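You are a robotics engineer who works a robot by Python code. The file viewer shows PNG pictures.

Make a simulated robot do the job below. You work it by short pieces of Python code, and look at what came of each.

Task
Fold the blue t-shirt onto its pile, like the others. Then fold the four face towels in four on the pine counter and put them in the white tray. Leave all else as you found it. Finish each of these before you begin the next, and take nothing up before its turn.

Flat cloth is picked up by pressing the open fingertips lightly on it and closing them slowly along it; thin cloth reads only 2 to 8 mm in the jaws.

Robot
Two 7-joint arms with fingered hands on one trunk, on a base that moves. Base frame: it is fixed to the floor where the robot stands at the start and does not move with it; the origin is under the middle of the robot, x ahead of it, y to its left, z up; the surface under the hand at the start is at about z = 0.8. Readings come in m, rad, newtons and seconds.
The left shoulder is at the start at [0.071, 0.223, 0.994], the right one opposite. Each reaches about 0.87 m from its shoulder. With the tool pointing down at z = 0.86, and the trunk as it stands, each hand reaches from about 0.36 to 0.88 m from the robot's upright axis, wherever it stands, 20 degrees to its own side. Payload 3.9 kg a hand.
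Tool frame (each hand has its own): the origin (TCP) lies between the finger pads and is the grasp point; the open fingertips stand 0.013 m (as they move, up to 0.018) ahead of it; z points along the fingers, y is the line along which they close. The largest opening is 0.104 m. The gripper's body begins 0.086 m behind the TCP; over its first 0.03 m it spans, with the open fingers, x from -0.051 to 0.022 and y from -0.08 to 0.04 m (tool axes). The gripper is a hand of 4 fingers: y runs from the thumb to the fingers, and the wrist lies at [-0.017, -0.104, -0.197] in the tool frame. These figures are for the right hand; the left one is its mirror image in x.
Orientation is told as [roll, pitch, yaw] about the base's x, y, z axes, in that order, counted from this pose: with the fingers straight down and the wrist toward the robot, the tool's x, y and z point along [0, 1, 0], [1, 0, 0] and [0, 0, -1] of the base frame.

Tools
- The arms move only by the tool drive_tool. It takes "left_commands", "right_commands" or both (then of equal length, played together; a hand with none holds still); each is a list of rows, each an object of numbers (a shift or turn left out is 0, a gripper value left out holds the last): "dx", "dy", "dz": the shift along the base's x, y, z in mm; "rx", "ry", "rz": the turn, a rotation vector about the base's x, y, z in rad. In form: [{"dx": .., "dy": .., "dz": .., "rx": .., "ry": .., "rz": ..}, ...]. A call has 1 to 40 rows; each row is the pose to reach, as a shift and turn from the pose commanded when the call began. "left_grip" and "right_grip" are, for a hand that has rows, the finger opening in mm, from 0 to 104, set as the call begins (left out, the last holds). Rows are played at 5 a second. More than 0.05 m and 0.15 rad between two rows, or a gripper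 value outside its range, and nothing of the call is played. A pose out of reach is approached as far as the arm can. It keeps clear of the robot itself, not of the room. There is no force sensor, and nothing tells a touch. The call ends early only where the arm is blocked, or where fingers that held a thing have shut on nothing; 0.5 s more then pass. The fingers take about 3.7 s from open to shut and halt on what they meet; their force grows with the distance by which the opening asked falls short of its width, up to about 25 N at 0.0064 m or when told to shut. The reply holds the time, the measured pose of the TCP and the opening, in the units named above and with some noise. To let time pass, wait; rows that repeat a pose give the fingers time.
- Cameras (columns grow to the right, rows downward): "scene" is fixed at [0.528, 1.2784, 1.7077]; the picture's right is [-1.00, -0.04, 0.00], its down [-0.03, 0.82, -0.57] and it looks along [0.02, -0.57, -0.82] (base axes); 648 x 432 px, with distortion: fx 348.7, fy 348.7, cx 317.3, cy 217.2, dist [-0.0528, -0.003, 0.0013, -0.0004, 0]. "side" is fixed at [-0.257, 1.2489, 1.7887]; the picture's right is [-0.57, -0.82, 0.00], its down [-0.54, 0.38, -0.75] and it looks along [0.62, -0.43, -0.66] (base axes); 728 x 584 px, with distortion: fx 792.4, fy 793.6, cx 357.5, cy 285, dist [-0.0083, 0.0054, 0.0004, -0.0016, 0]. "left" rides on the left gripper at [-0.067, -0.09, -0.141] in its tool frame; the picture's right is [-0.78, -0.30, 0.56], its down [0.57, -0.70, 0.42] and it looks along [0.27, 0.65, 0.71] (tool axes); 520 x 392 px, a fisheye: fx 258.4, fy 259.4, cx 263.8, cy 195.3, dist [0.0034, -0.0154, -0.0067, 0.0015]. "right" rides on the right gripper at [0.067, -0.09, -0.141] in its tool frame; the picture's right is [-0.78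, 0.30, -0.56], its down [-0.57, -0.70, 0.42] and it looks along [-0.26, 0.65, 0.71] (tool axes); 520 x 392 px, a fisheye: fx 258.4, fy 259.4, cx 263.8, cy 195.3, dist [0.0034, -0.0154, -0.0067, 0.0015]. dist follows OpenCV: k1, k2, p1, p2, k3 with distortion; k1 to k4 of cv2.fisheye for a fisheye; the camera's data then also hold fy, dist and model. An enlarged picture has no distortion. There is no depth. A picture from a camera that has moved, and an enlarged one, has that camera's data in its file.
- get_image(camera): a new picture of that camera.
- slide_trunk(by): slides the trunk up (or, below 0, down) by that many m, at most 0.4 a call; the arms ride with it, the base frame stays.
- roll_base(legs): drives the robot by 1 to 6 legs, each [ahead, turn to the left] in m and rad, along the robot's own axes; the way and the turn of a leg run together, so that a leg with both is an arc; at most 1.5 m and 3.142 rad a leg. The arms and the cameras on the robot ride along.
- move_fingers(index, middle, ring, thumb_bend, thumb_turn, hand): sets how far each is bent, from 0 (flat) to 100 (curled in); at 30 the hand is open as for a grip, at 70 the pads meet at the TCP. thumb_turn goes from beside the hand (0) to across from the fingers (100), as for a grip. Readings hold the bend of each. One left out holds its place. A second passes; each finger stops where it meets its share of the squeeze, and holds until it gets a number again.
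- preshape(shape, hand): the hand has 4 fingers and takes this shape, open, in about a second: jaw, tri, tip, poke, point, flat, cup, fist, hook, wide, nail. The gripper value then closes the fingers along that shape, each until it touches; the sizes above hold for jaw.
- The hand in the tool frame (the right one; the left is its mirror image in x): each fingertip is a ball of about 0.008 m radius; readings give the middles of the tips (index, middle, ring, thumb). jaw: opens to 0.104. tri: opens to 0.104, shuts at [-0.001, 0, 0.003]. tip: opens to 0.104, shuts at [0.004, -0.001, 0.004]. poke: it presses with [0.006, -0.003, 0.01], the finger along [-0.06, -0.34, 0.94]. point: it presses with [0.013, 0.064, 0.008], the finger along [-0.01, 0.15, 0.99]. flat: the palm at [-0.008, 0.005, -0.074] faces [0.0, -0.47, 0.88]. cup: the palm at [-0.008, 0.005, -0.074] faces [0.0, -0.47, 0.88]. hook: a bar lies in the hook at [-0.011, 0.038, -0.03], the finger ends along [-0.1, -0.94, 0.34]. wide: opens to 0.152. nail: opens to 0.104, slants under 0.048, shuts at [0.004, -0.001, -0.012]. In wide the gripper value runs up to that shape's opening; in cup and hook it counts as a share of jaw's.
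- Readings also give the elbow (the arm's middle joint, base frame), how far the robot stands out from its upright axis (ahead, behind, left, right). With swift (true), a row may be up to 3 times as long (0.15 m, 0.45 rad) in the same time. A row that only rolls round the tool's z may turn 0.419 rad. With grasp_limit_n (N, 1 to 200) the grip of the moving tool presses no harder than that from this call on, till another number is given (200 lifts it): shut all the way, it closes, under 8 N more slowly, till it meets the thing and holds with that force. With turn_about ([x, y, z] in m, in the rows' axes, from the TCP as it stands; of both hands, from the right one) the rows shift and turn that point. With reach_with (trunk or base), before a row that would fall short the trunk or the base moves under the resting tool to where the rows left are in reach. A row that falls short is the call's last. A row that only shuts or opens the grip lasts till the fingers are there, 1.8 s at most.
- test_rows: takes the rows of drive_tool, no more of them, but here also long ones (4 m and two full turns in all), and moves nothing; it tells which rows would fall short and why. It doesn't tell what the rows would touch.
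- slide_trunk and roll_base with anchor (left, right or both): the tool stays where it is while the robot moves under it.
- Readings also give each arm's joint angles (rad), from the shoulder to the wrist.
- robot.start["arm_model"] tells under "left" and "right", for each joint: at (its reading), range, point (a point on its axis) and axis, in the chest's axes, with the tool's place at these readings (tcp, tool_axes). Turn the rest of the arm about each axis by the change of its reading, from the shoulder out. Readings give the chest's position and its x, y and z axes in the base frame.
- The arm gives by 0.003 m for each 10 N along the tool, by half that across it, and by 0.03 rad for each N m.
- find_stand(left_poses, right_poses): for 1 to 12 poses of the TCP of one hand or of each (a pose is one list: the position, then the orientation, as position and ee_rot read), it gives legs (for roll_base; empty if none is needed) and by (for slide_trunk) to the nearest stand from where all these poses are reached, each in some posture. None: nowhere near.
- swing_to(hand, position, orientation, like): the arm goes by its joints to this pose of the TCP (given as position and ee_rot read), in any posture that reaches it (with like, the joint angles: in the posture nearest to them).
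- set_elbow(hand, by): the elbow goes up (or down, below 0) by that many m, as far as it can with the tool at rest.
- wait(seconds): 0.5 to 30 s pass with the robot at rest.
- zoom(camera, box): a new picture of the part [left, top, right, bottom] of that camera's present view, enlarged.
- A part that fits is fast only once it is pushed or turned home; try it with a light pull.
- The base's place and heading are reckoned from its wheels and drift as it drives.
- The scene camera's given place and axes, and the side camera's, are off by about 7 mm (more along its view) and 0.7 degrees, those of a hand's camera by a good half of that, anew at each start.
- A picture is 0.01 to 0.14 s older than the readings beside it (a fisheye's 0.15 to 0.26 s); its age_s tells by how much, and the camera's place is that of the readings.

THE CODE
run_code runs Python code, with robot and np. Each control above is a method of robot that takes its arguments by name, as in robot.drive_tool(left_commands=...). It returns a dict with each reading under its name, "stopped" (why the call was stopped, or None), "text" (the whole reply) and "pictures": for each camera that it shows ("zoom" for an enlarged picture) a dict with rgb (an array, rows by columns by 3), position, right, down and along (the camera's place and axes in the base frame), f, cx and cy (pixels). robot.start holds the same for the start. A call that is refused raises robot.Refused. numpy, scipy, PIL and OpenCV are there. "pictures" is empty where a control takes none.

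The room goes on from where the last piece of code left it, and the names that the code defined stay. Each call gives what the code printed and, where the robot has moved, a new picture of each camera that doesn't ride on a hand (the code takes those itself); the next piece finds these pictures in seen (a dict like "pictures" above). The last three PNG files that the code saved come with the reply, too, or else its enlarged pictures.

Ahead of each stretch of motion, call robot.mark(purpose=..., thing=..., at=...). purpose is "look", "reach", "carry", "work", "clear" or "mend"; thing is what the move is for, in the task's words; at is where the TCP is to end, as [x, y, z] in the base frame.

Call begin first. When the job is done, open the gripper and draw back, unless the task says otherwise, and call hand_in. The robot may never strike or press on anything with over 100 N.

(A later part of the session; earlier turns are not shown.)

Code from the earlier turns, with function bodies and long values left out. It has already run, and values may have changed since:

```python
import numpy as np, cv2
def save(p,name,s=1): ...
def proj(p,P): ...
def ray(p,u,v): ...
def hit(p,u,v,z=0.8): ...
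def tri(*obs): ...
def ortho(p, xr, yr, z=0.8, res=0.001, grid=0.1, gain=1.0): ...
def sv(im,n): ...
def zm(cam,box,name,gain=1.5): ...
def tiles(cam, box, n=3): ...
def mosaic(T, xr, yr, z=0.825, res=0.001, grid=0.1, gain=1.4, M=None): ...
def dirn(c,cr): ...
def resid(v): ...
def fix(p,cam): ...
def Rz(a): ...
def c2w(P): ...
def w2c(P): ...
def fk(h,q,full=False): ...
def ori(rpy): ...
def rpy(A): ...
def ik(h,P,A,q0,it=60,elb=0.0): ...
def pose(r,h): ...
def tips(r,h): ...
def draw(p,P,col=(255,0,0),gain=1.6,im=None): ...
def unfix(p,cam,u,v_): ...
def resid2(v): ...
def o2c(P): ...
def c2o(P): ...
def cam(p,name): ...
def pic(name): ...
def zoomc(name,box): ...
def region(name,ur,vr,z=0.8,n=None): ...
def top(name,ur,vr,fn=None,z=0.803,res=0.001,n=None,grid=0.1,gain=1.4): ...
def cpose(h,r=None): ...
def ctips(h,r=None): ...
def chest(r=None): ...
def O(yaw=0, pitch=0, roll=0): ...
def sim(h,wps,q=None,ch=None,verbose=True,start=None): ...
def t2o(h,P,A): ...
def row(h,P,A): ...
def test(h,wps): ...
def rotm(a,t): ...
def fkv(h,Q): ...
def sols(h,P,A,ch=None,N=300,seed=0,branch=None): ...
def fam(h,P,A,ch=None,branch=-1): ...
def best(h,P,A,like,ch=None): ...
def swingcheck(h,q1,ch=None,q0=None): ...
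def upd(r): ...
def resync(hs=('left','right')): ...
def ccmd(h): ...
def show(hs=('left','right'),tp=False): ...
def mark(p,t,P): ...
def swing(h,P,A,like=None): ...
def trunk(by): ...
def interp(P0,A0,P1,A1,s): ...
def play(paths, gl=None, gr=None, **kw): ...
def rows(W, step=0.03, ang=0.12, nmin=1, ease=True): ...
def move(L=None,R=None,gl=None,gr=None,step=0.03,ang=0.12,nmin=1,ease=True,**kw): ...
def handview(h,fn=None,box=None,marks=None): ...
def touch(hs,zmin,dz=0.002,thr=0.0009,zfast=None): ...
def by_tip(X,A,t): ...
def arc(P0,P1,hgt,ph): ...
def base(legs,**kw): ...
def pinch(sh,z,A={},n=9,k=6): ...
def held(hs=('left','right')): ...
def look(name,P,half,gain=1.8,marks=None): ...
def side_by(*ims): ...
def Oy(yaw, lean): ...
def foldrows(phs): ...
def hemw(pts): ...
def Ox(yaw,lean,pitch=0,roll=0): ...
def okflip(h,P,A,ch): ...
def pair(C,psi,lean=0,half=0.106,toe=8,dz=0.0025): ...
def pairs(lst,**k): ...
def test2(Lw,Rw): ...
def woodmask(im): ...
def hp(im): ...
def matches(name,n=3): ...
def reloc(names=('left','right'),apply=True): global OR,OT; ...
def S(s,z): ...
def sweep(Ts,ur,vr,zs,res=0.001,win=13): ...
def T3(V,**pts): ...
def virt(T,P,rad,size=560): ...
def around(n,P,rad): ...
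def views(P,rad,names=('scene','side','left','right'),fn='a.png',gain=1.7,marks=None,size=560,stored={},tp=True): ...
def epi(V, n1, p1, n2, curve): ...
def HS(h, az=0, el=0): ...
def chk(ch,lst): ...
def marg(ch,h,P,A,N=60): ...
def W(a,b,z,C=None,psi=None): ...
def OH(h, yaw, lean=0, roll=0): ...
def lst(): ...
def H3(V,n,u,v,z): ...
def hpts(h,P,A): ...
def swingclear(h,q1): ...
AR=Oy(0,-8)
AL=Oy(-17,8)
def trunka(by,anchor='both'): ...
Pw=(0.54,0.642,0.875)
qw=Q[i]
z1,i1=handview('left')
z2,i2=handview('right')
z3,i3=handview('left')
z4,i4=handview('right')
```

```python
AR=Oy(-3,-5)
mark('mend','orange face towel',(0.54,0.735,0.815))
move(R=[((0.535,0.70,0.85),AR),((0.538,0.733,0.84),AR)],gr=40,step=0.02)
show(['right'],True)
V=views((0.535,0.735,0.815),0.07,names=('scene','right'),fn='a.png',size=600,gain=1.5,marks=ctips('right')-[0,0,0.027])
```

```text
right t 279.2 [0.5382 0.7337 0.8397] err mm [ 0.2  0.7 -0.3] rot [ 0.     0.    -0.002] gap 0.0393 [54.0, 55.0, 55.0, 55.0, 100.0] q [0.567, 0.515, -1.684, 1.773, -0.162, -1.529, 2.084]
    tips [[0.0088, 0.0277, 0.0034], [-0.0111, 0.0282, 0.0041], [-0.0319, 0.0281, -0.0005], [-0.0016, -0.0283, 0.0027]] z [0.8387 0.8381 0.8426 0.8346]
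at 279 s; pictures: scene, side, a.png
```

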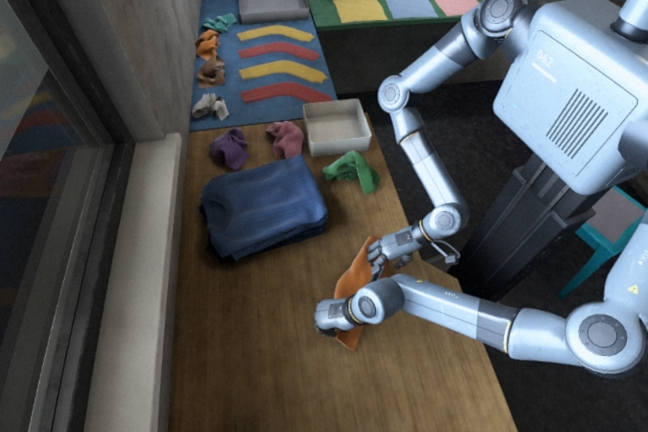

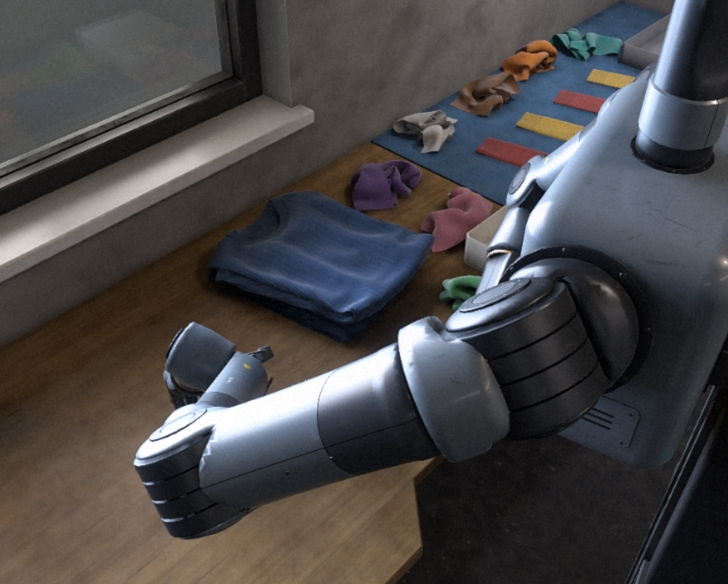

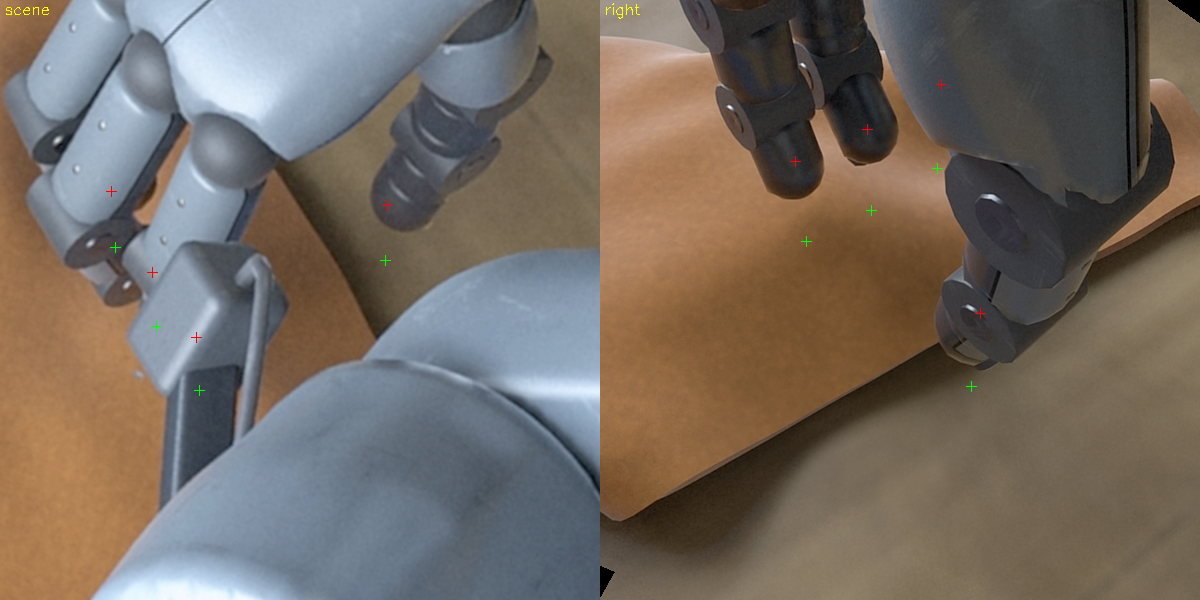

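```python
move(R=[((0.540,0.733,0.8145),AR)],step=0.01)
show(['right'],True)
z2,i2=handview('right','a.png')
```

```text
right t 280.3 [0.5411 0.7328 0.8193] err mm [ 1.1 -0.2  4.8] rot [ 0.003 -0.013 -0.003] gap 0.0414 [55.0, 55.0, 55.0, 54.0, 100.0] q [0.55, 0.489, -1.695, 1.688, -0.19, -1.48, 2.11]
    tips [[0.0082, 0.0281, 0.0034], [-0.0112, 0.0266, 0.0031], [-0.0319, 0.0281, -0.0005], [-0.0016, -0.0283, 0.0027]] z [0.8188 0.8188 0.8225 0.8138]
at 280 s; pictures: scene, side, a.png
```

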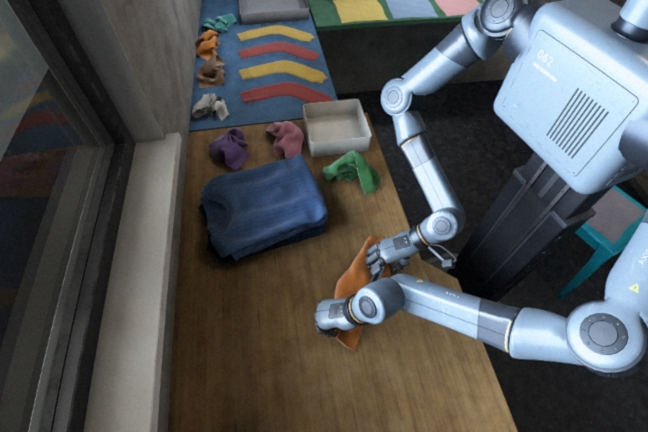

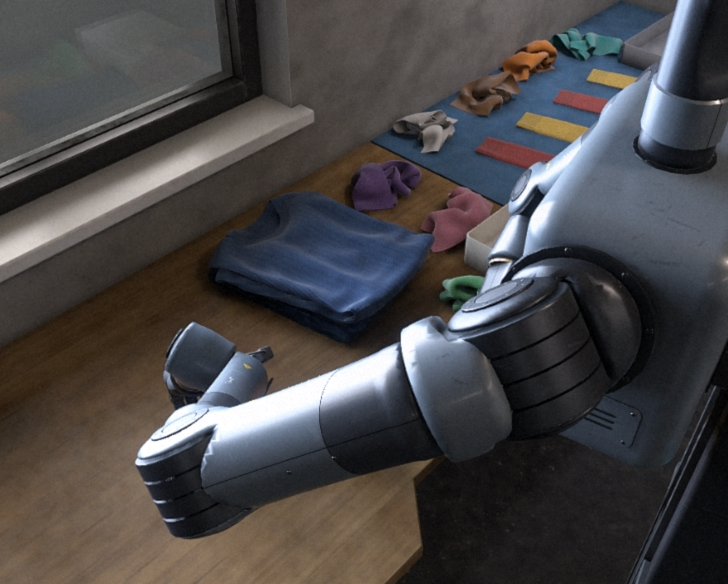

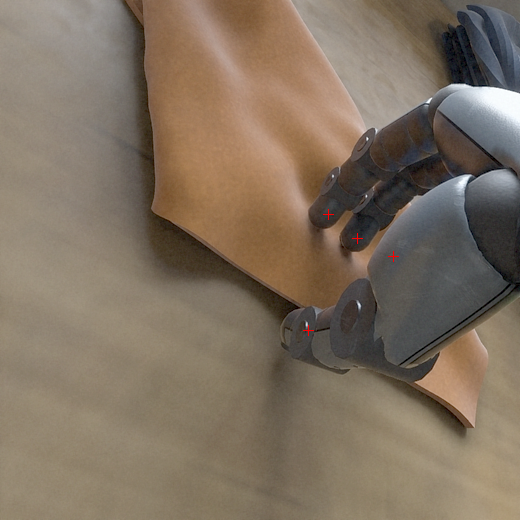

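```python
AR=Oy(-3,-9);Xf=ctips('right')[:2].mean(0);Xf[2]=0.8172
rowsR=[by_tip(Xf,AR,(-0.001,0.028,0.0035))]
play({'right':rowsR})
show(['right'],True)
rowsR=[by_tip(Xf,AR,(-0.001,0.028-0.021*min(1,(i+1)/7),0.004)) for i in range(9)]
play({'right':rowsR},gr=0);held(['right']);show(['right'],True)
z2,i2=handview('right','a.png')
```

```text
right t 281.0 [0.541  0.7327 0.8191] err mm [0.6 0.4 2.8] rot [ 0.003 -0.009  0.001] gap 0.0397 [55.0, 55.0, 55.0, 54.0, 100.0] q [0.553, 0.469, -1.735, 1.66, -0.25, -1.51, 2.154]
    tips [[0.0086, 0.0269, 0.0044], [-0.0117, 0.0274, 0.004], [-0.0319, 0.0281, -0.0005], [-0.0016, -0.0283, 0.0027]] z [0.8192 0.8196 0.8241 0.8118]
right gap 0.0 thumb to index, middle mm [18.9 21.5] [69.0, 70.0, 72.0, 69.0, 100.0] (empty 12.7, 15.0)
right t 283.4 [0.5613 0.7324 0.8229] err mm [0.2 1.2 2.8] rot [ 0.004 -0.005  0.002] gap 0.0 [69.0, 70.0, 72.0, 69.0, 100.0] q [0.572, 0.489, -1.705, 1.656, -0.225, -1.477, 2.128]
    tips [[0.0065, 0.0042, 0.0048], [-0.0108, 0.0055, 0.0056], [-0.0292, 0.0, 0.0006], [-0.0005, -0.0133, 0.0043]] z [0.8189 0.8182 0.8222 0.8165]
at 283 s; pictures: scene, side, a.png
```

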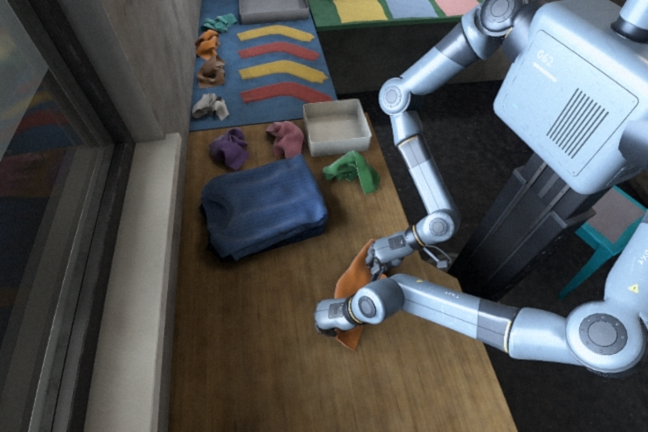

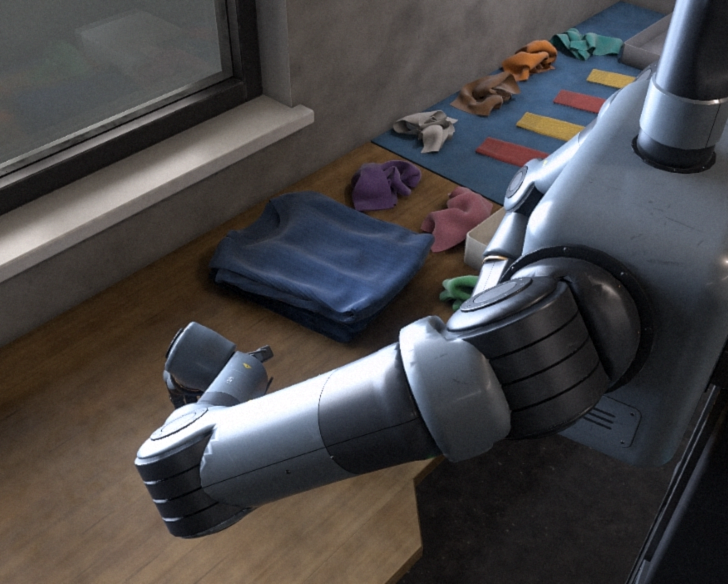

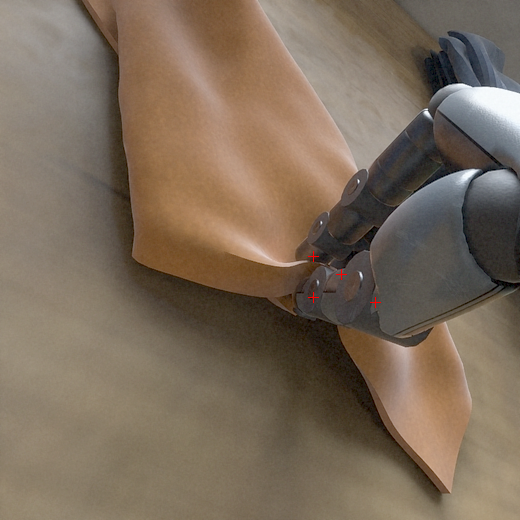

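```python
def PR(C,psi,half,lean=0,toe=8,dz=0.0025,roll=0):
    l=np.array([-np.sin(np.radians(psi)),np.cos(np.radians(psi)),0]);C=np.array(C,float)
    return (C+half*l-[0,0,dz],OH('left',psi-toe,lean,roll)),(C-half*l+[0,0,dz],OH('right',psi+toe,lean,roll))
def PRS(lst):
    o=[PR(*x) for x in lst];return [a for a,b in o],[b for a,b in o]
def clear2(Lw,Rw):
    print('hand clearance',[round(np.linalg.norm(hpts('left',*a)[:,None]-hpts('right',*b)[None],axis=2).min(),3) for a,b in zip(Lw,Rw)])
Lw=[((0.70,0.862,0.88),Oy(-22,4)),((0.755,0.865,0.98),Oy(-30,0)),((0.81,0.875,1.10),Oy(-38,0))]
Rw=[((0.565,0.728,0.885),Oy(-5,-4)),((0.63,0.70,0.985),Oy(-12,0)),((0.69,0.687,1.105),Oy(-20,0))]
clear2(Lw,Rw)
if test2(Lw,Rw):
    mark('work','orange face towel',Rw[-1][0]);move(Lw,Rw,step=0.03)
held();show()
V=views((0.75,0.78,0.96),0.22,fn='a.png',size=640,gain=1.3)
```

```text
hand clearance [np.float64(0.118), np.float64(0.111), np.float64(0.119)]
every row is in reach
left gap 0.0 thumb to index, middle mm [18.4 19.9] [67.0, 70.0, 72.0, 70.0, 100.0] (empty 12.7, 15.0)
right gap 0.0 thumb to index, middle mm [19.9 21.1] [70.0, 70.0, 72.0, 69.0, 100.0] (empty 12.7, 15.0)
left t 286.2 [0.81   0.8757 1.1012] err mm [0.  0.7 1.2] rot [-0.009 -0.004  0.003] gap 0.0 [67.0, 70.0, 72.0, 70.0, 100.0] q [1.393, 0.857, -1.45, 1.452, 1.632, -0.691, -0.026]
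right t 286.2 [0.6905 0.6871 1.1056] err mm [0.5 0.1 0.6] rot [0.003 0.001 0.007] gap 0.0 [70.0, 70.0, 72.0, 69.0, 100.0] q [0.834, 0.75, -1.051, 2.133, 0.475, -1.916, 1.812]
at 288 s; pictures: scene, side, a.png
```

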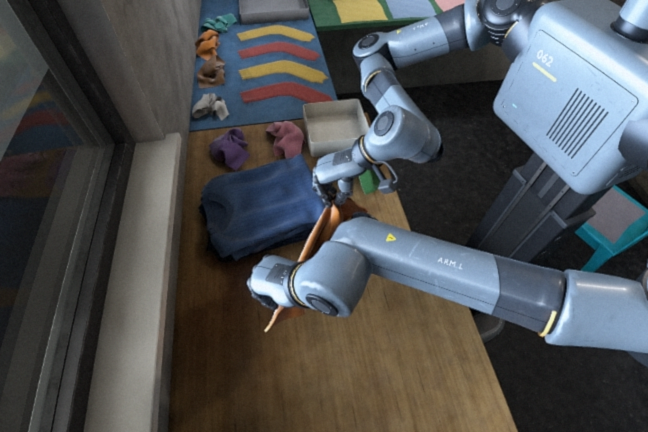

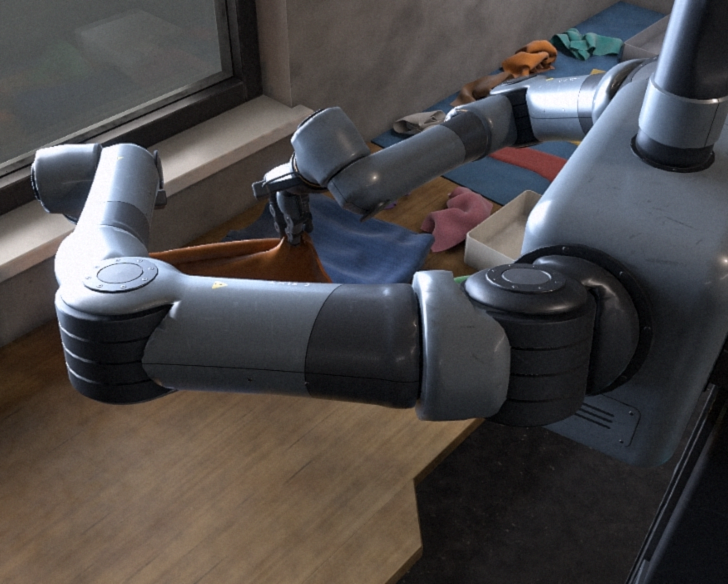

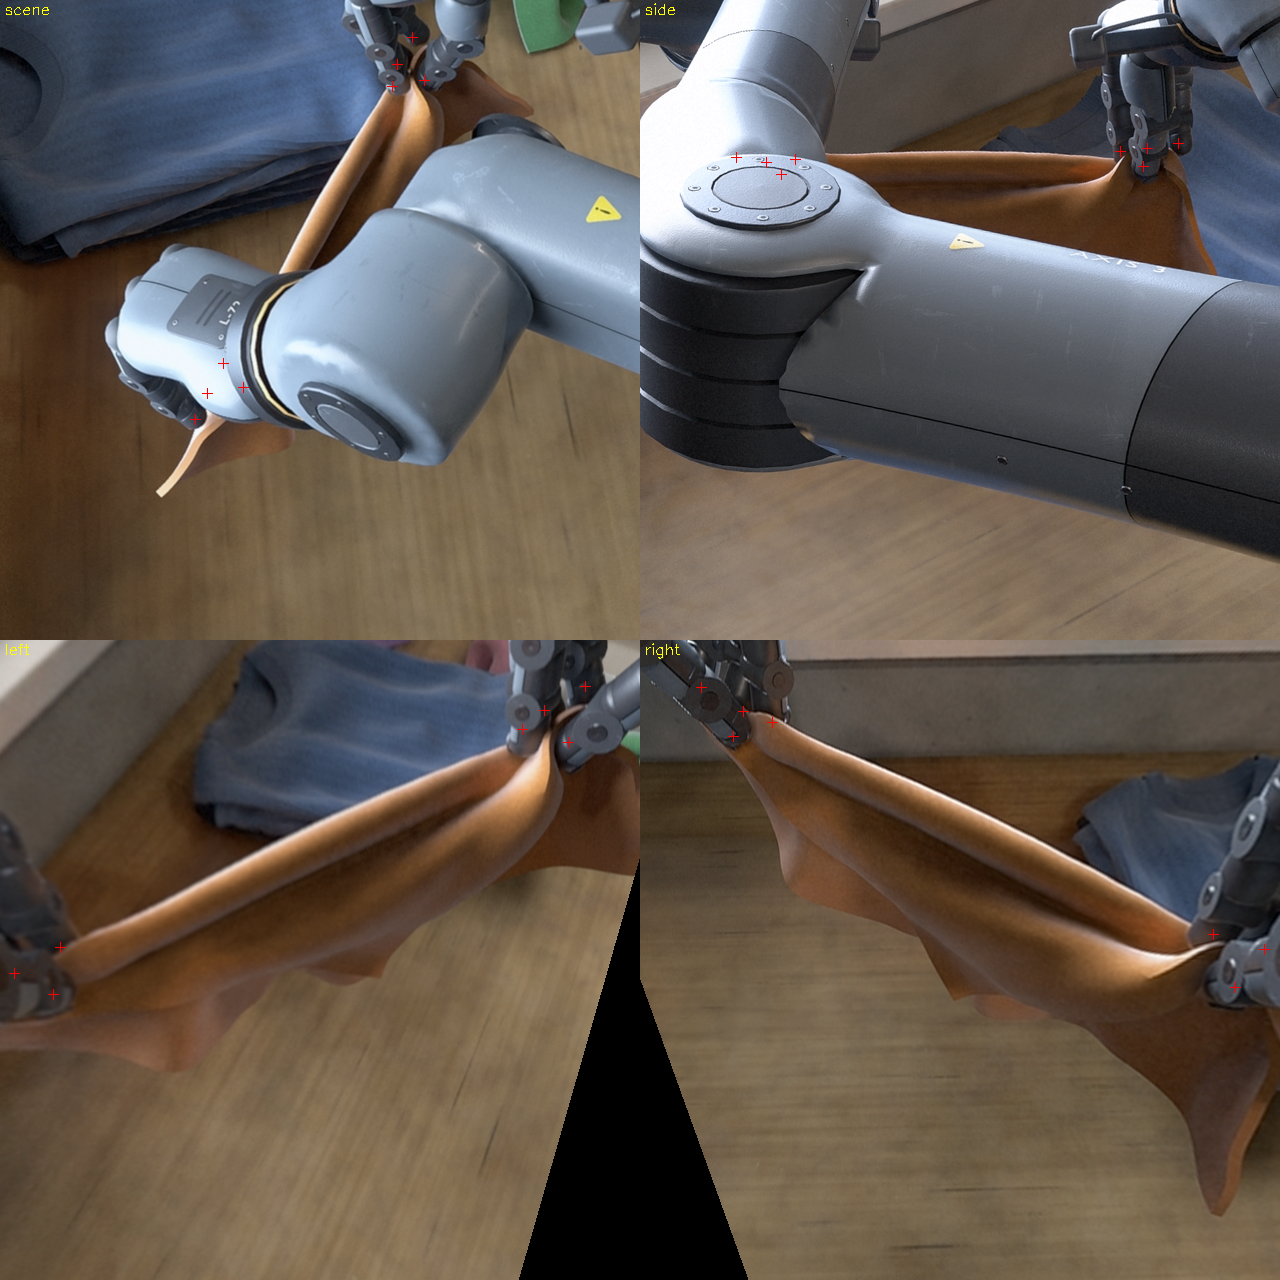

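```python
T3(V,left=(382,977),right=(955,998))
T3(V,scene=(533,108),right=(1218,1215))
T3(V,left=(180,1070),right=(790,892),scene=(292,447))
V2=views((0.73,0.77,0.90),0.12,names=('scene','left','right'),fn='a.png',size=600,gain=1.6)
```

```text
[0.7075 0.7849 1.0005] res mm [2. 2.]
[0.6089 0.7025 1.0813] res mm [0.7 0.7]
[0.7782 0.8849 1.0052] res mm [0.6 0.5 1. ]
at 288 s; pictures: a.png
```

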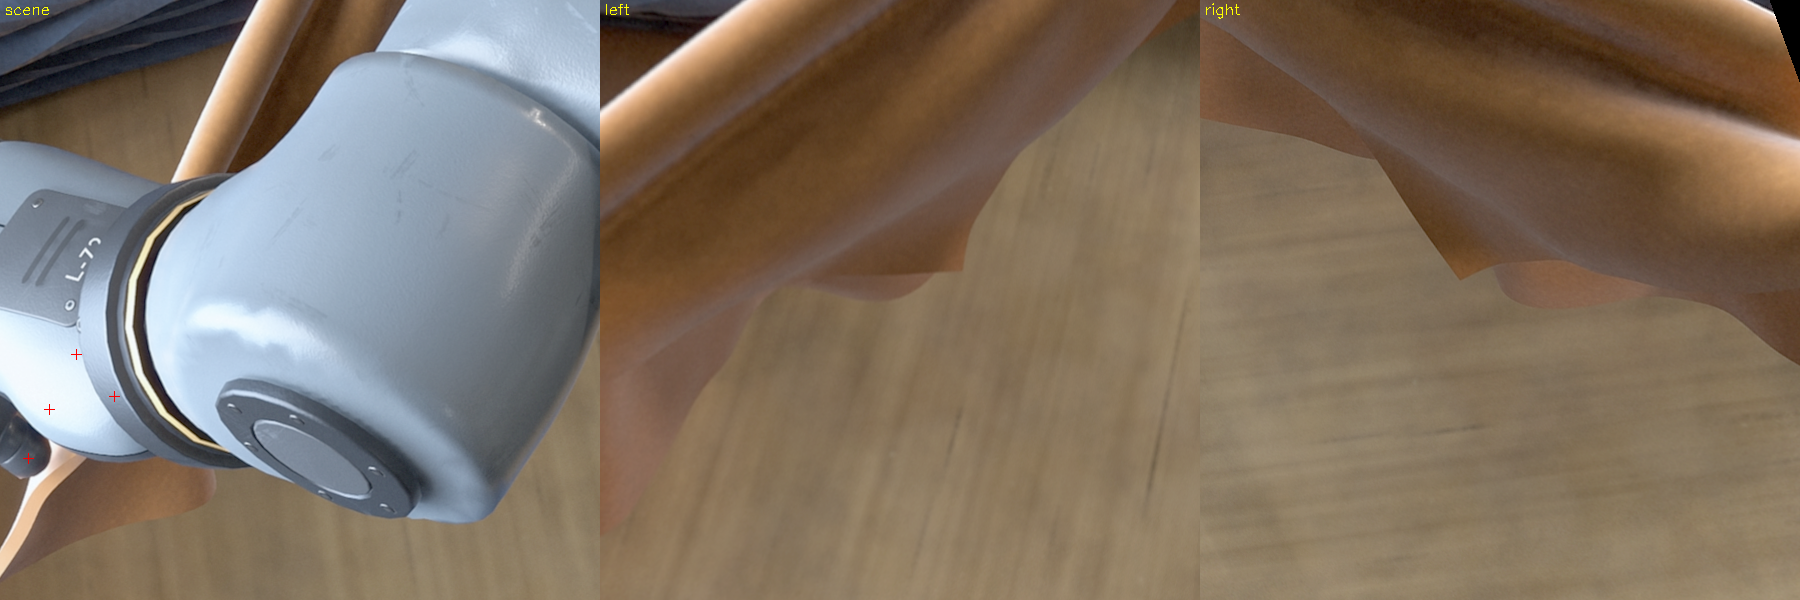

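```python
def pp(cu,cv,z,lean,half=0.109,psi=-33):
    l=np.array([-np.sin(np.radians(psi)),np.cos(np.radians(psi)),0]);C=np.array([cu,cv,z])
    return (C+half*l-[0,0,0.0025],Oy(psi-5,lean)),(C-half*l+[0,0,0.0025],Oy(psi+15,lean))
o=[pp(0.785,0.765,1.075,0),pp(0.775,0.775,1.04,-3),pp(0.72,0.81,0.98,-8),pp(0.65,0.855,0.905,-12),pp(0.58,0.90,0.84,-15)]
Lw=[a for a,b in o];Rw=[b for a,b in o]
if test2(Lw,Rw):
    mark('work','orange face towel',Rw[-1][0]);move(Lw,Rw,step=0.028)
held();show()
V=views((0.66,0.85,0.82),0.24,fn='a.png',size=640,gain=1.4)
```

```text
every row is in reach
left gap 0.0 thumb to index, middle mm [17.7 19.7] [66.0, 70.0, 72.0, 70.0, 100.0] (empty 12.7, 15.0)
right gap 0.0 thumb to index, middle mm [18.6 21.7] [69.0, 69.0, 72.0, 69.0, 100.0] (empty 12.7, 15.0)
left t 291.6 [0.6398 0.9923 0.8394] err mm [0.4 0.9 1.9] rot [-0.006 -0.005  0.006] gap 0.0 [66.0, 70.0, 72.0, 70.0, 100.0] q [0.475, 1.005, -1.033, 1.504, 1.962, -0.291, -1.047]
right t 291.6 [0.5203 0.8084 0.8421] err mm [-0.3 -0.2 -0.4] rot [-0.001  0.002  0.001] gap 0.0 [69.0, 69.0, 72.0, 69.0, 100.0] q [0.59, 0.086, -1.73, 1.379, -0.105, -1.819, 2.299]
at 292 s; pictures: scene, side, a.png
```

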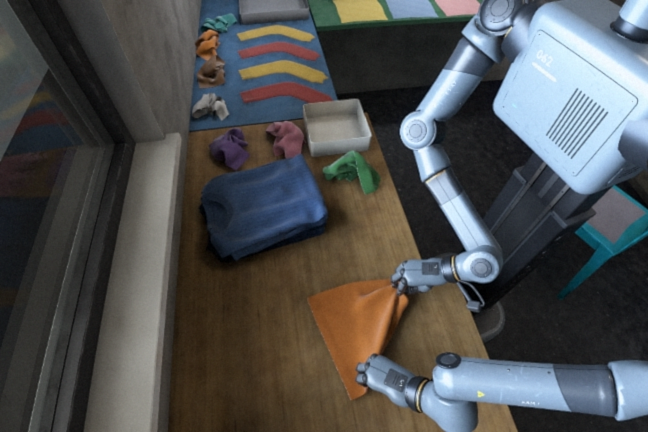

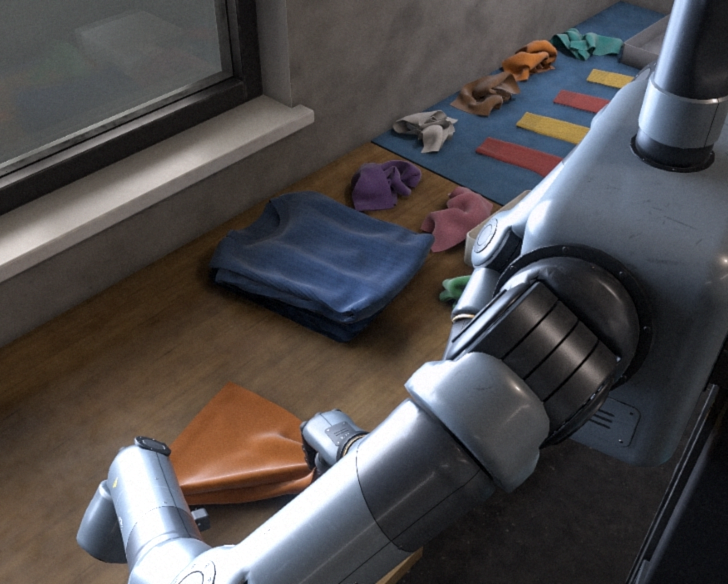

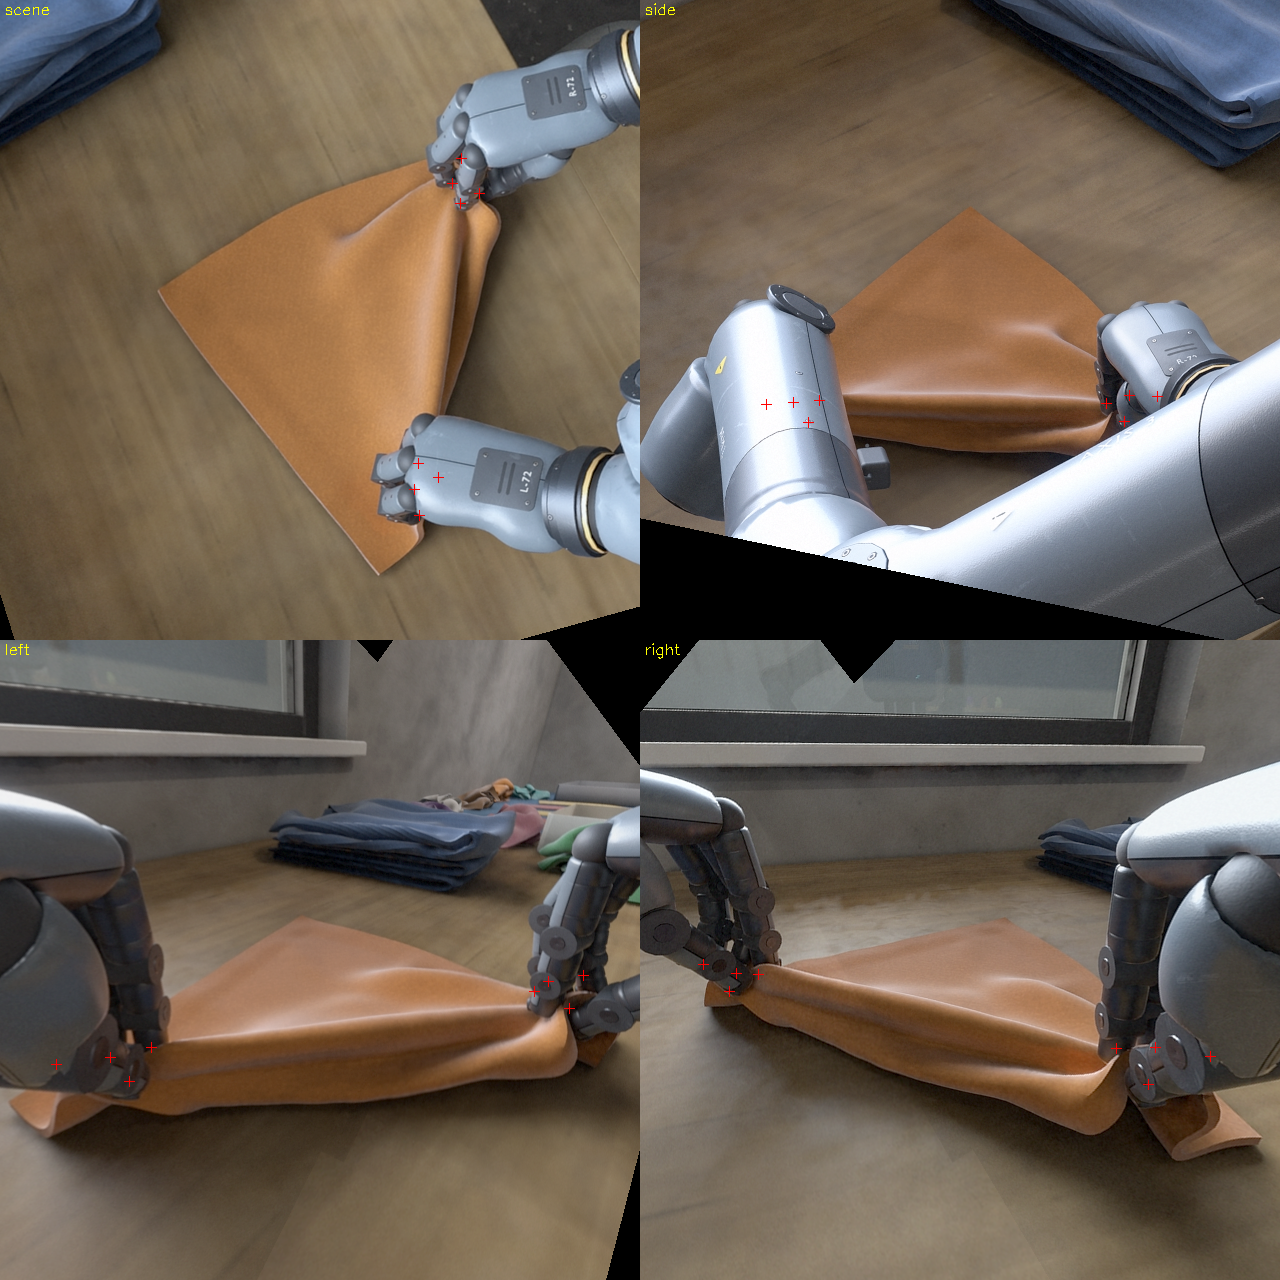

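```python
Dc=H3(V,'scene',160,292,0.805);Ac=H3(V,'scene',378,573,0.805);print(Dc,Ac,np.linalg.norm(Dc-Ac),np.degrees(np.arctan2(*(Ac-Dc)[[1,0]]))-90)
print(T3(V,scene=(160,292),side=(970,208)))
im,T=top('scene',(0.42,0.85),(0.70,1.12),'a.png',z=0.805,res=0.0005,grid=0.05)
```

```text
[0.7611 0.7746 0.805 ] [0.6974 1.0364 0.805 ] 0.26942100014858245 13.675306082141987
[0.7611 0.7746 0.8064] res mm [0.6 0.6]
[0.7611 0.7746 0.8064]
at 292 s; pictures: a.png
```

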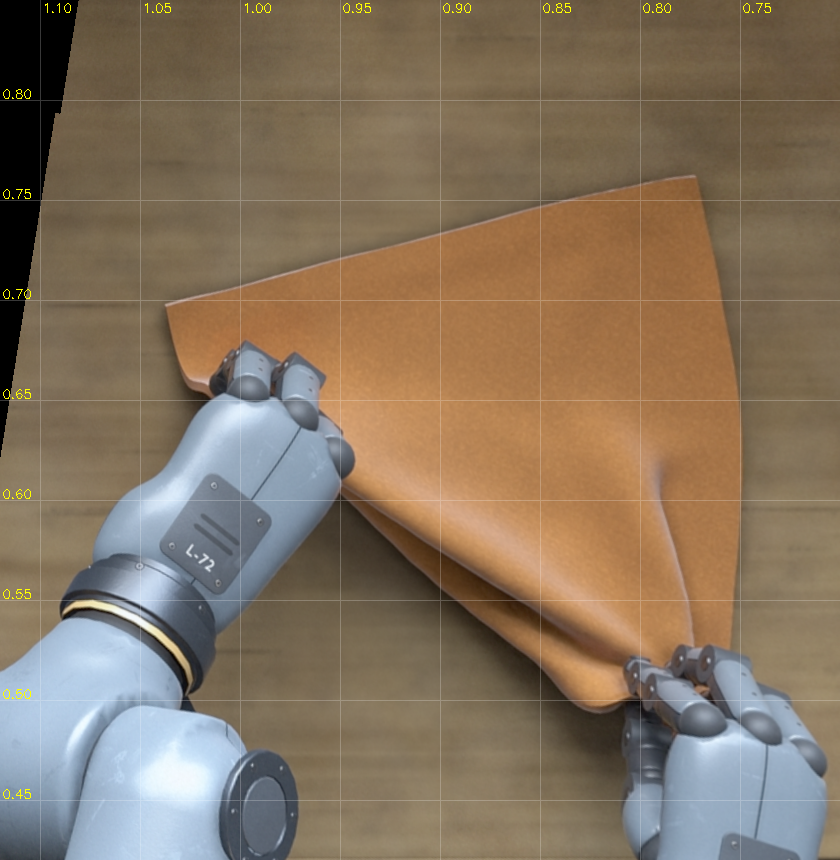

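```python
def edgepose(h,Cn,psi,along=0.024,out=0.009,op=38,outer='fingers',toe=0,z=None,dl=0):
    # Cn corner; psi: direction the fingers close from (deg); edge runs from the corner toward the index side
    s=1 if h=='right' else -1;ps=np.radians(psi)
    f=np.array([np.cos(ps),np.sin(ps),0]);e=s*np.array([-np.sin(ps),np.cos(ps),0]);hw=op/2+0.008*1000;hw/=1000
    sg=1 if outer=='fingers' else -1
    P=np.array(Cn,float)+along*e+sg*(out-hw)*f
    P[2]=z if z is not None else (0.817 if h=='right' else 0.812)
    return P,Oy(psi+s*toe,(3.5 if outer=='fingers' else -5)+dl)
PL,AL=edgepose('left',Ac,13.7,along=0.026);PRr,AR=edgepose('right',Dc,13.7,along=0.026);print(PL,PRr)
(l0,la),(r0,ra)=ccmd('left'),ccmd('right')
mark('clear','orange face towel',PRr+[0,0,0.035])
play({'left':[(l0-[0,0,0.004],la),(l0-[0,0,0.004],la),(l0+[0,0,0.003],la)],'right':[(r0-[0,0,0.004],ra),(r0-[0,0,0.004],ra),(r0+[0,0,0.003],ra)]},gl=38,gr=38)
Lw=[(l0+[0.003,0,0.035],Oy(-30,-10)),(PL+[-0.005,0,0.065],Oy(0,0)),(PL+[0,0,0.04],AL)]
Rw=[(r0+[0.01,0,0.04],Oy(-15,-10)),(PRr+[-0.06,0,0.065],Oy(5,0)),(PRr+[0,0,0.035],AR)]
clear2(Lw,Rw)
mark('reach','orange face towel',PRr)
if test2(Lw,Rw):move(Lw,Rw,step=0.035,ang=0.14)
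show(tp=True)
V=views((0.68,1.01,0.81),0.07,names=('scene','left'),fn='a.png',size=600,gain=1.5,marks=ctips('left')-[0,0,0.046])
V2=views((0.74,0.795,0.81),0.07,names=('scene','right'),fn='b.png',size=600,gain=1.5,marks=ctips('right')-[0,0,0.044])
```

```text
[0.6861 1.0069 0.812 ] [0.7375 0.7956 0.817 ]
hand clearance [np.float64(0.114), np.float64(0.086), np.float64(0.083)]
every row is in reach
left t 296.3 [0.6862 1.007  0.8534] err mm [0.1 0.1 1.4] rot [ 0.    -0.005  0.002] gap 0.0378 [55.0, 55.0, 56.0, 56.0, 100.0] q [0.262, 0.508, -0.6, 1.452, 0.201, -0.92, 0.703]
    tips [[-0.009, 0.0276, 0.0043], [0.0112, 0.0276, 0.0044], [0.0323, 0.0277, 0.0002], [-0.0004, -0.0278, 0.0032]] z [0.8476 0.8475 0.8516 0.8518]
right t 296.3 [0.7372 0.7951 0.8516] err mm [-0.2 -0.5 -0.4] rot [ 0.003 -0.003  0.   ] gap 0.037 [55.0, 55.0, 56.0, 56.0, 100.0] q [0.906, 0.415, -1.536, 1.274, 0.375, -0.932, 1.541]
    tips [[0.009, 0.027, 0.0045], [-0.0108, 0.0269, 0.0037], [-0.0323, 0.0257, 0.0004], [0.0002, -0.0277, 0.0037]] z [0.8456 0.8463 0.8496 0.8495]
at 296 s; pictures: scene, side, a.png, b.png
```

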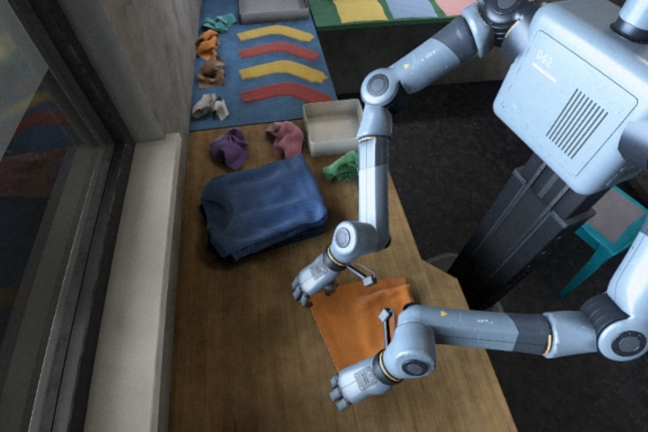

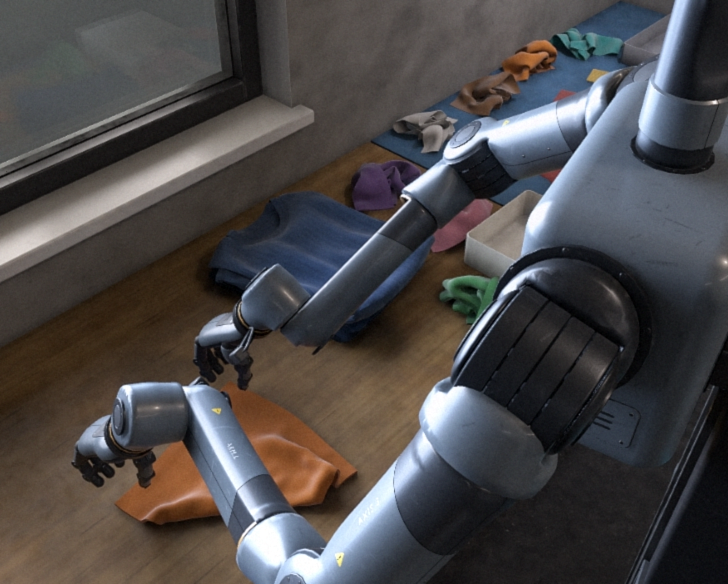

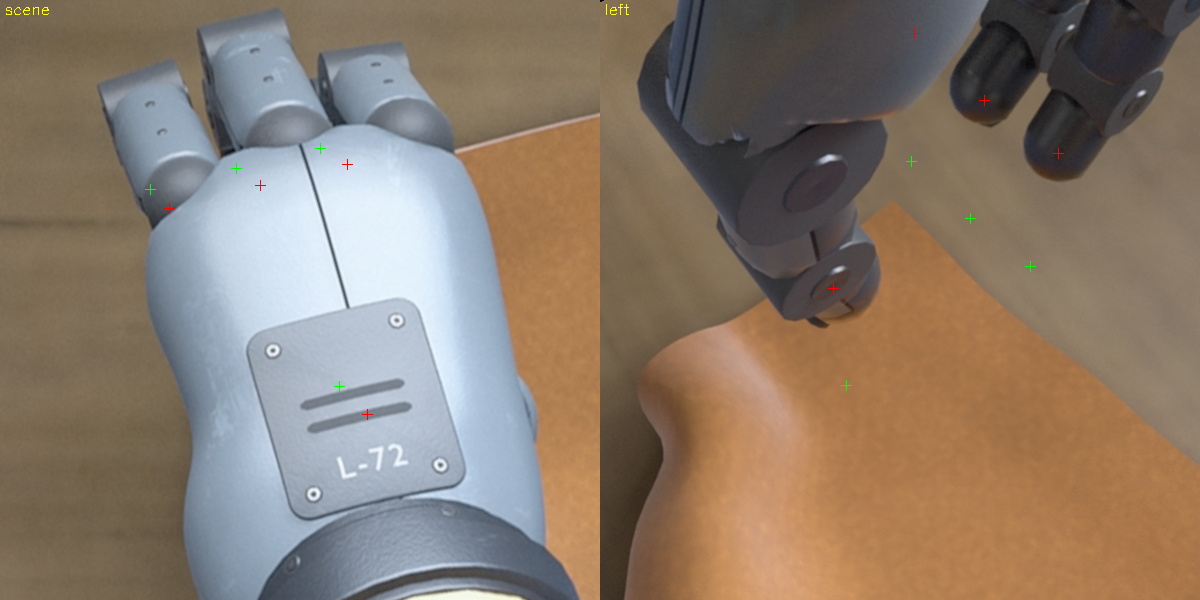

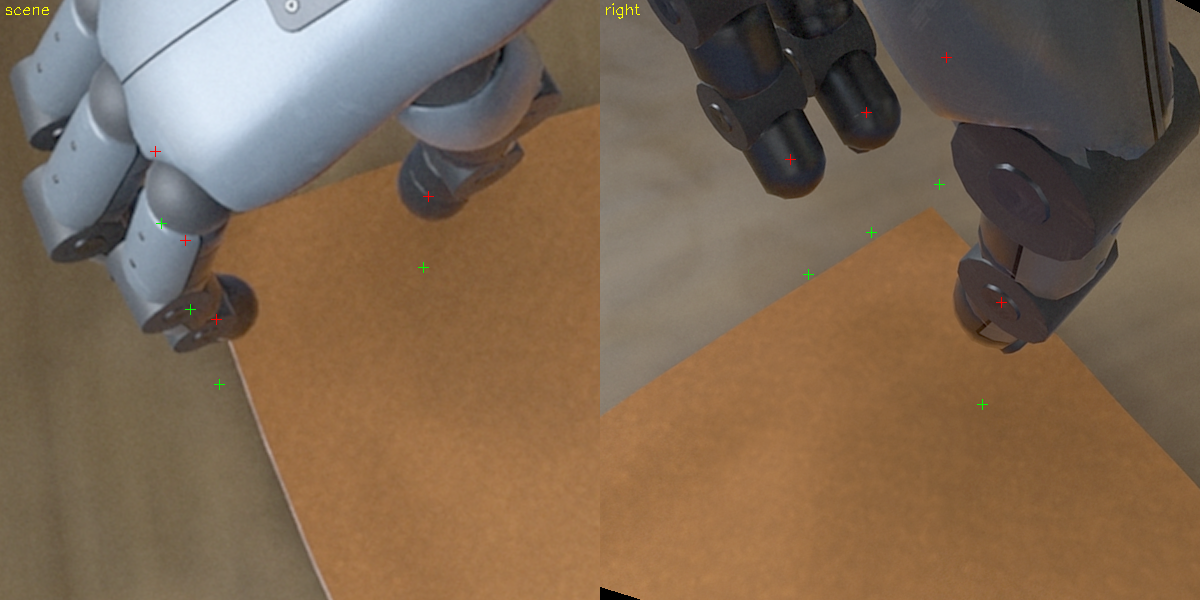

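```python
f=np.array([np.cos(np.radians(13.7)),np.sin(np.radians(13.7)),0])
PL=PL-0.002*f;PRr=PRr+0.002*f
move([(PL-[0,0,0.001],AL)],[(PRr-[0,0,0.001],AR)],step=0.012)
show(tp=True)
z1,i1=handview('left');z2,i2=handview('right');sv(np.hstack([i1,i2]),'a.png')
```

```text
left t 297.6 [0.6838 1.0075 0.8123] err mm [-0.4  1.1  1.3] rot [ 0.    -0.005  0.002] gap 0.0378 [55.0, 55.0, 56.0, 56.0, 100.0] q [0.269, 0.457, -0.621, 1.309, 0.164, -0.806, 0.712]
    tips [[-0.009, 0.0276, 0.0043], [0.0112, 0.0276, 0.0044], [0.0323, 0.0277, 0.0002], [-0.0004, -0.0278, 0.0032]] z [0.8065 0.8064 0.8105 0.8107]
right t 297.6 [0.7392 0.7957 0.8162] err mm [-0.2 -0.3  0.2] rot [ 0.003 -0.003  0.   ] gap 0.0369 [55.0, 55.0, 56.0, 56.0, 100.0] q [0.869, 0.33, -1.555, 1.107, 0.342, -0.843, 1.546]
    tips [[0.0089, 0.0266, 0.0038], [-0.0108, 0.0269, 0.0037], [-0.0323, 0.0257, 0.0004], [0.0002, -0.0277, 0.0037]] z [0.8109 0.8109 0.8142 0.8141]
at 298 s; pictures: scene, side, a.png
```

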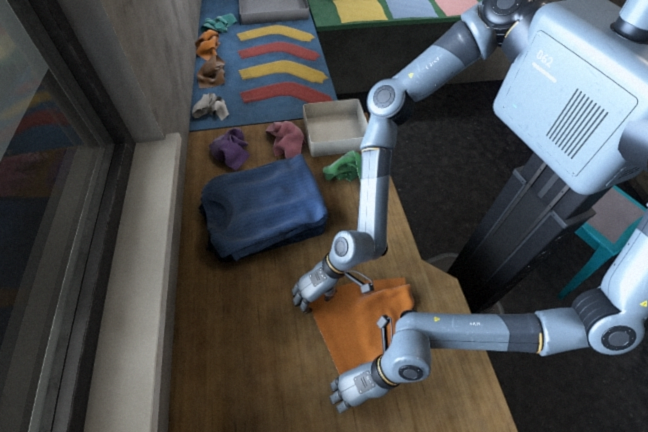

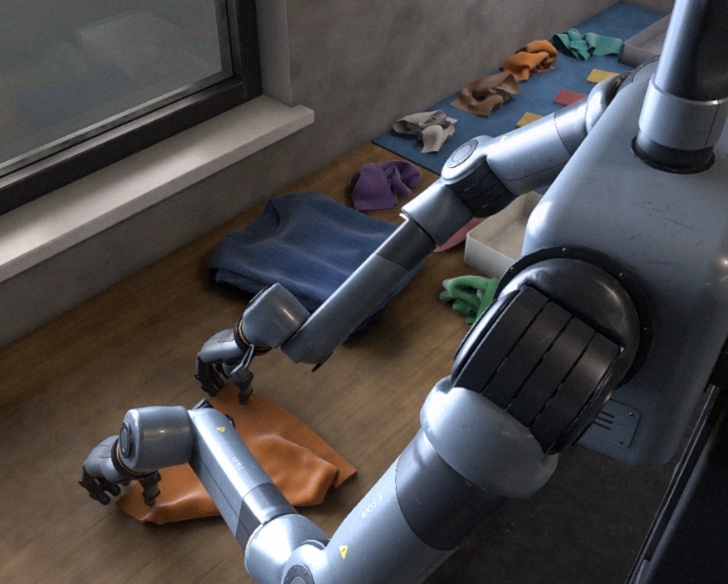

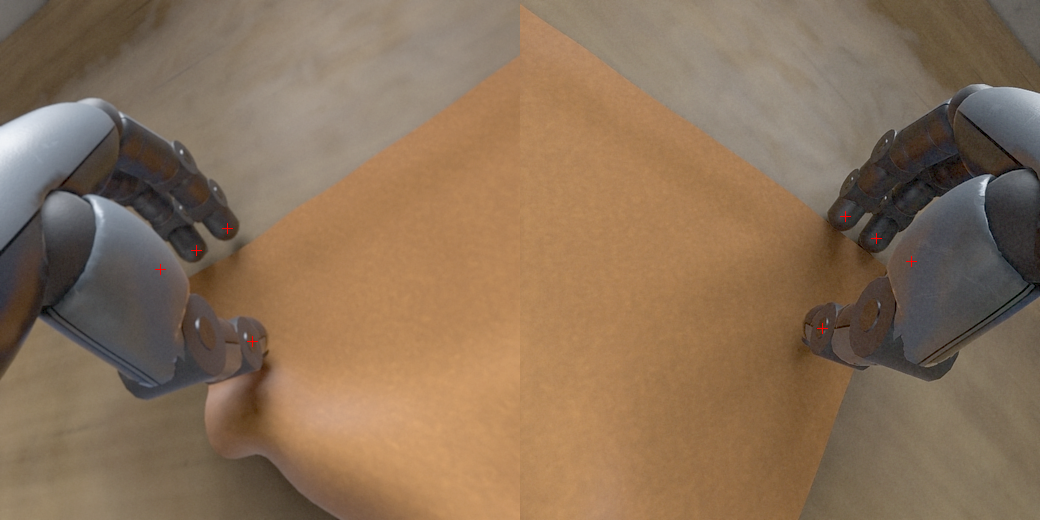

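```python
play({'left':[(PL-[0,0,0.005],AL)],'right':[(PRr-[0,0,0.003],AR)]})
show(tp=True)
```

```text
left t 298.2 [0.6837 1.0073 0.8092] err mm [-0.4  0.9  2.2] rot [-0.    -0.007 -0.   ] gap 0.0378 [55.0, 55.0, 56.0, 56.0, 100.0] q [0.271, 0.454, -0.623, 1.295, 0.159, -0.796, 0.712]
    tips [[-0.009, 0.0276, 0.0043], [0.0112, 0.0276, 0.0044], [0.0323, 0.0277, 0.0002], [-0.0004, -0.0278, 0.0032]] z [0.8034 0.8033 0.8074 0.8075]
right t 298.2 [0.7398 0.7959 0.8155] err mm [ 0.3 -0.2  1.5] rot [ 0.004 -0.006 -0.001] gap 0.0376 [56.0, 55.0, 56.0, 55.0, 100.0] q [0.867, 0.326, -1.555, 1.1, 0.339, -0.84, 1.548]
    tips [[0.0089, 0.0266, 0.0038], [-0.0108, 0.0269, 0.0037], [-0.0323, 0.0257, 0.0004], [0.0002, -0.0277, 0.0037]] z [0.8103 0.8103 0.8136 0.8133]
at 298 s; pictures: scene, side
```

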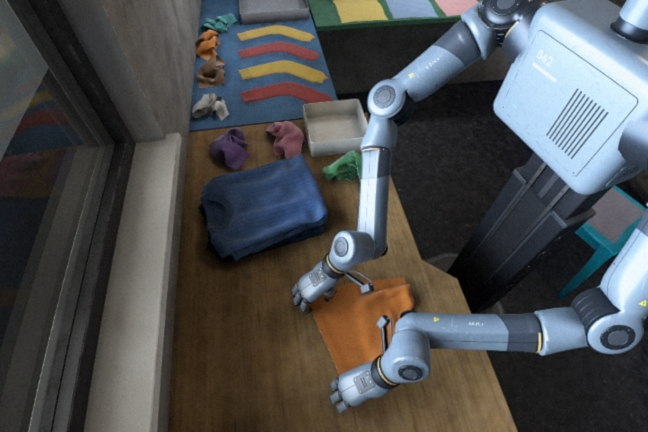

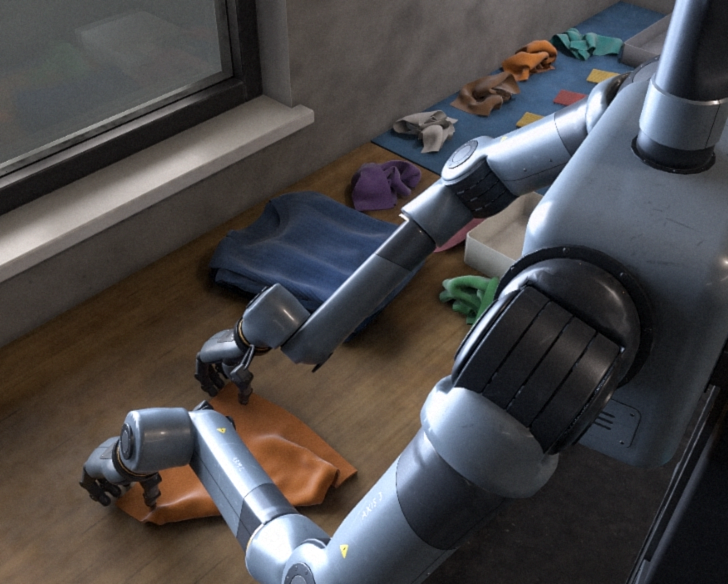

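```python
pinch({'left':-0.016,'right':-0.016},{'left':0.8058,'right':0.8135},n=9,k=7)
show(tp=True)
z1,i1=handview('left');z2,i2=handview('right');sv(np.hstack([i1,i2]),'a.png')
```

```text
left gap 0.0 thumb to index, middle mm [16.2 18.9] [70.0, 71.0, 72.0, 69.0, 100.0] (empty 12.7, 15.0)
right gap 0.0 thumb to index, middle mm [18.7 20. ] [70.0, 70.0, 72.0, 68.0, 100.0] (empty 12.7, 15.0)
left t 300.5 [0.6684 1.0033 0.8096] err mm [-0.2  0.7  3.8] rot [-0.    -0.007  0.002] gap 0.0 [70.0, 71.0, 72.0, 69.0, 100.0] q [0.222, 0.466, -0.62, 1.358, 0.134, -0.81, 0.726]
    tips [[-0.0067, 0.003, 0.0039], [0.01, 0.0035, 0.0051], [0.0293, 0.0001, -0.0005], [-0.0007, -0.012, 0.0031]] z [0.8056 0.8043 0.81   0.8072]
right t 300.5 [0.7237 0.7921 0.8159] err mm [-0.2 -0.2  2.4] rot [ 0.004 -0.004 -0.001] gap 0.0 [70.0, 70.0, 72.0, 68.0, 100.0] q [0.843, 0.36, -1.55, 1.176, 0.302, -0.876, 1.573]
    tips [[0.0069, 0.0052, 0.0053], [-0.0112, 0.0048, 0.0051], [-0.0296, 0.0, 0.0001], [-0.0003, -0.0119, 0.0034]] z [0.8103 0.8105 0.8157 0.8132]
at 300 s; pictures: scene, side, a.png
```

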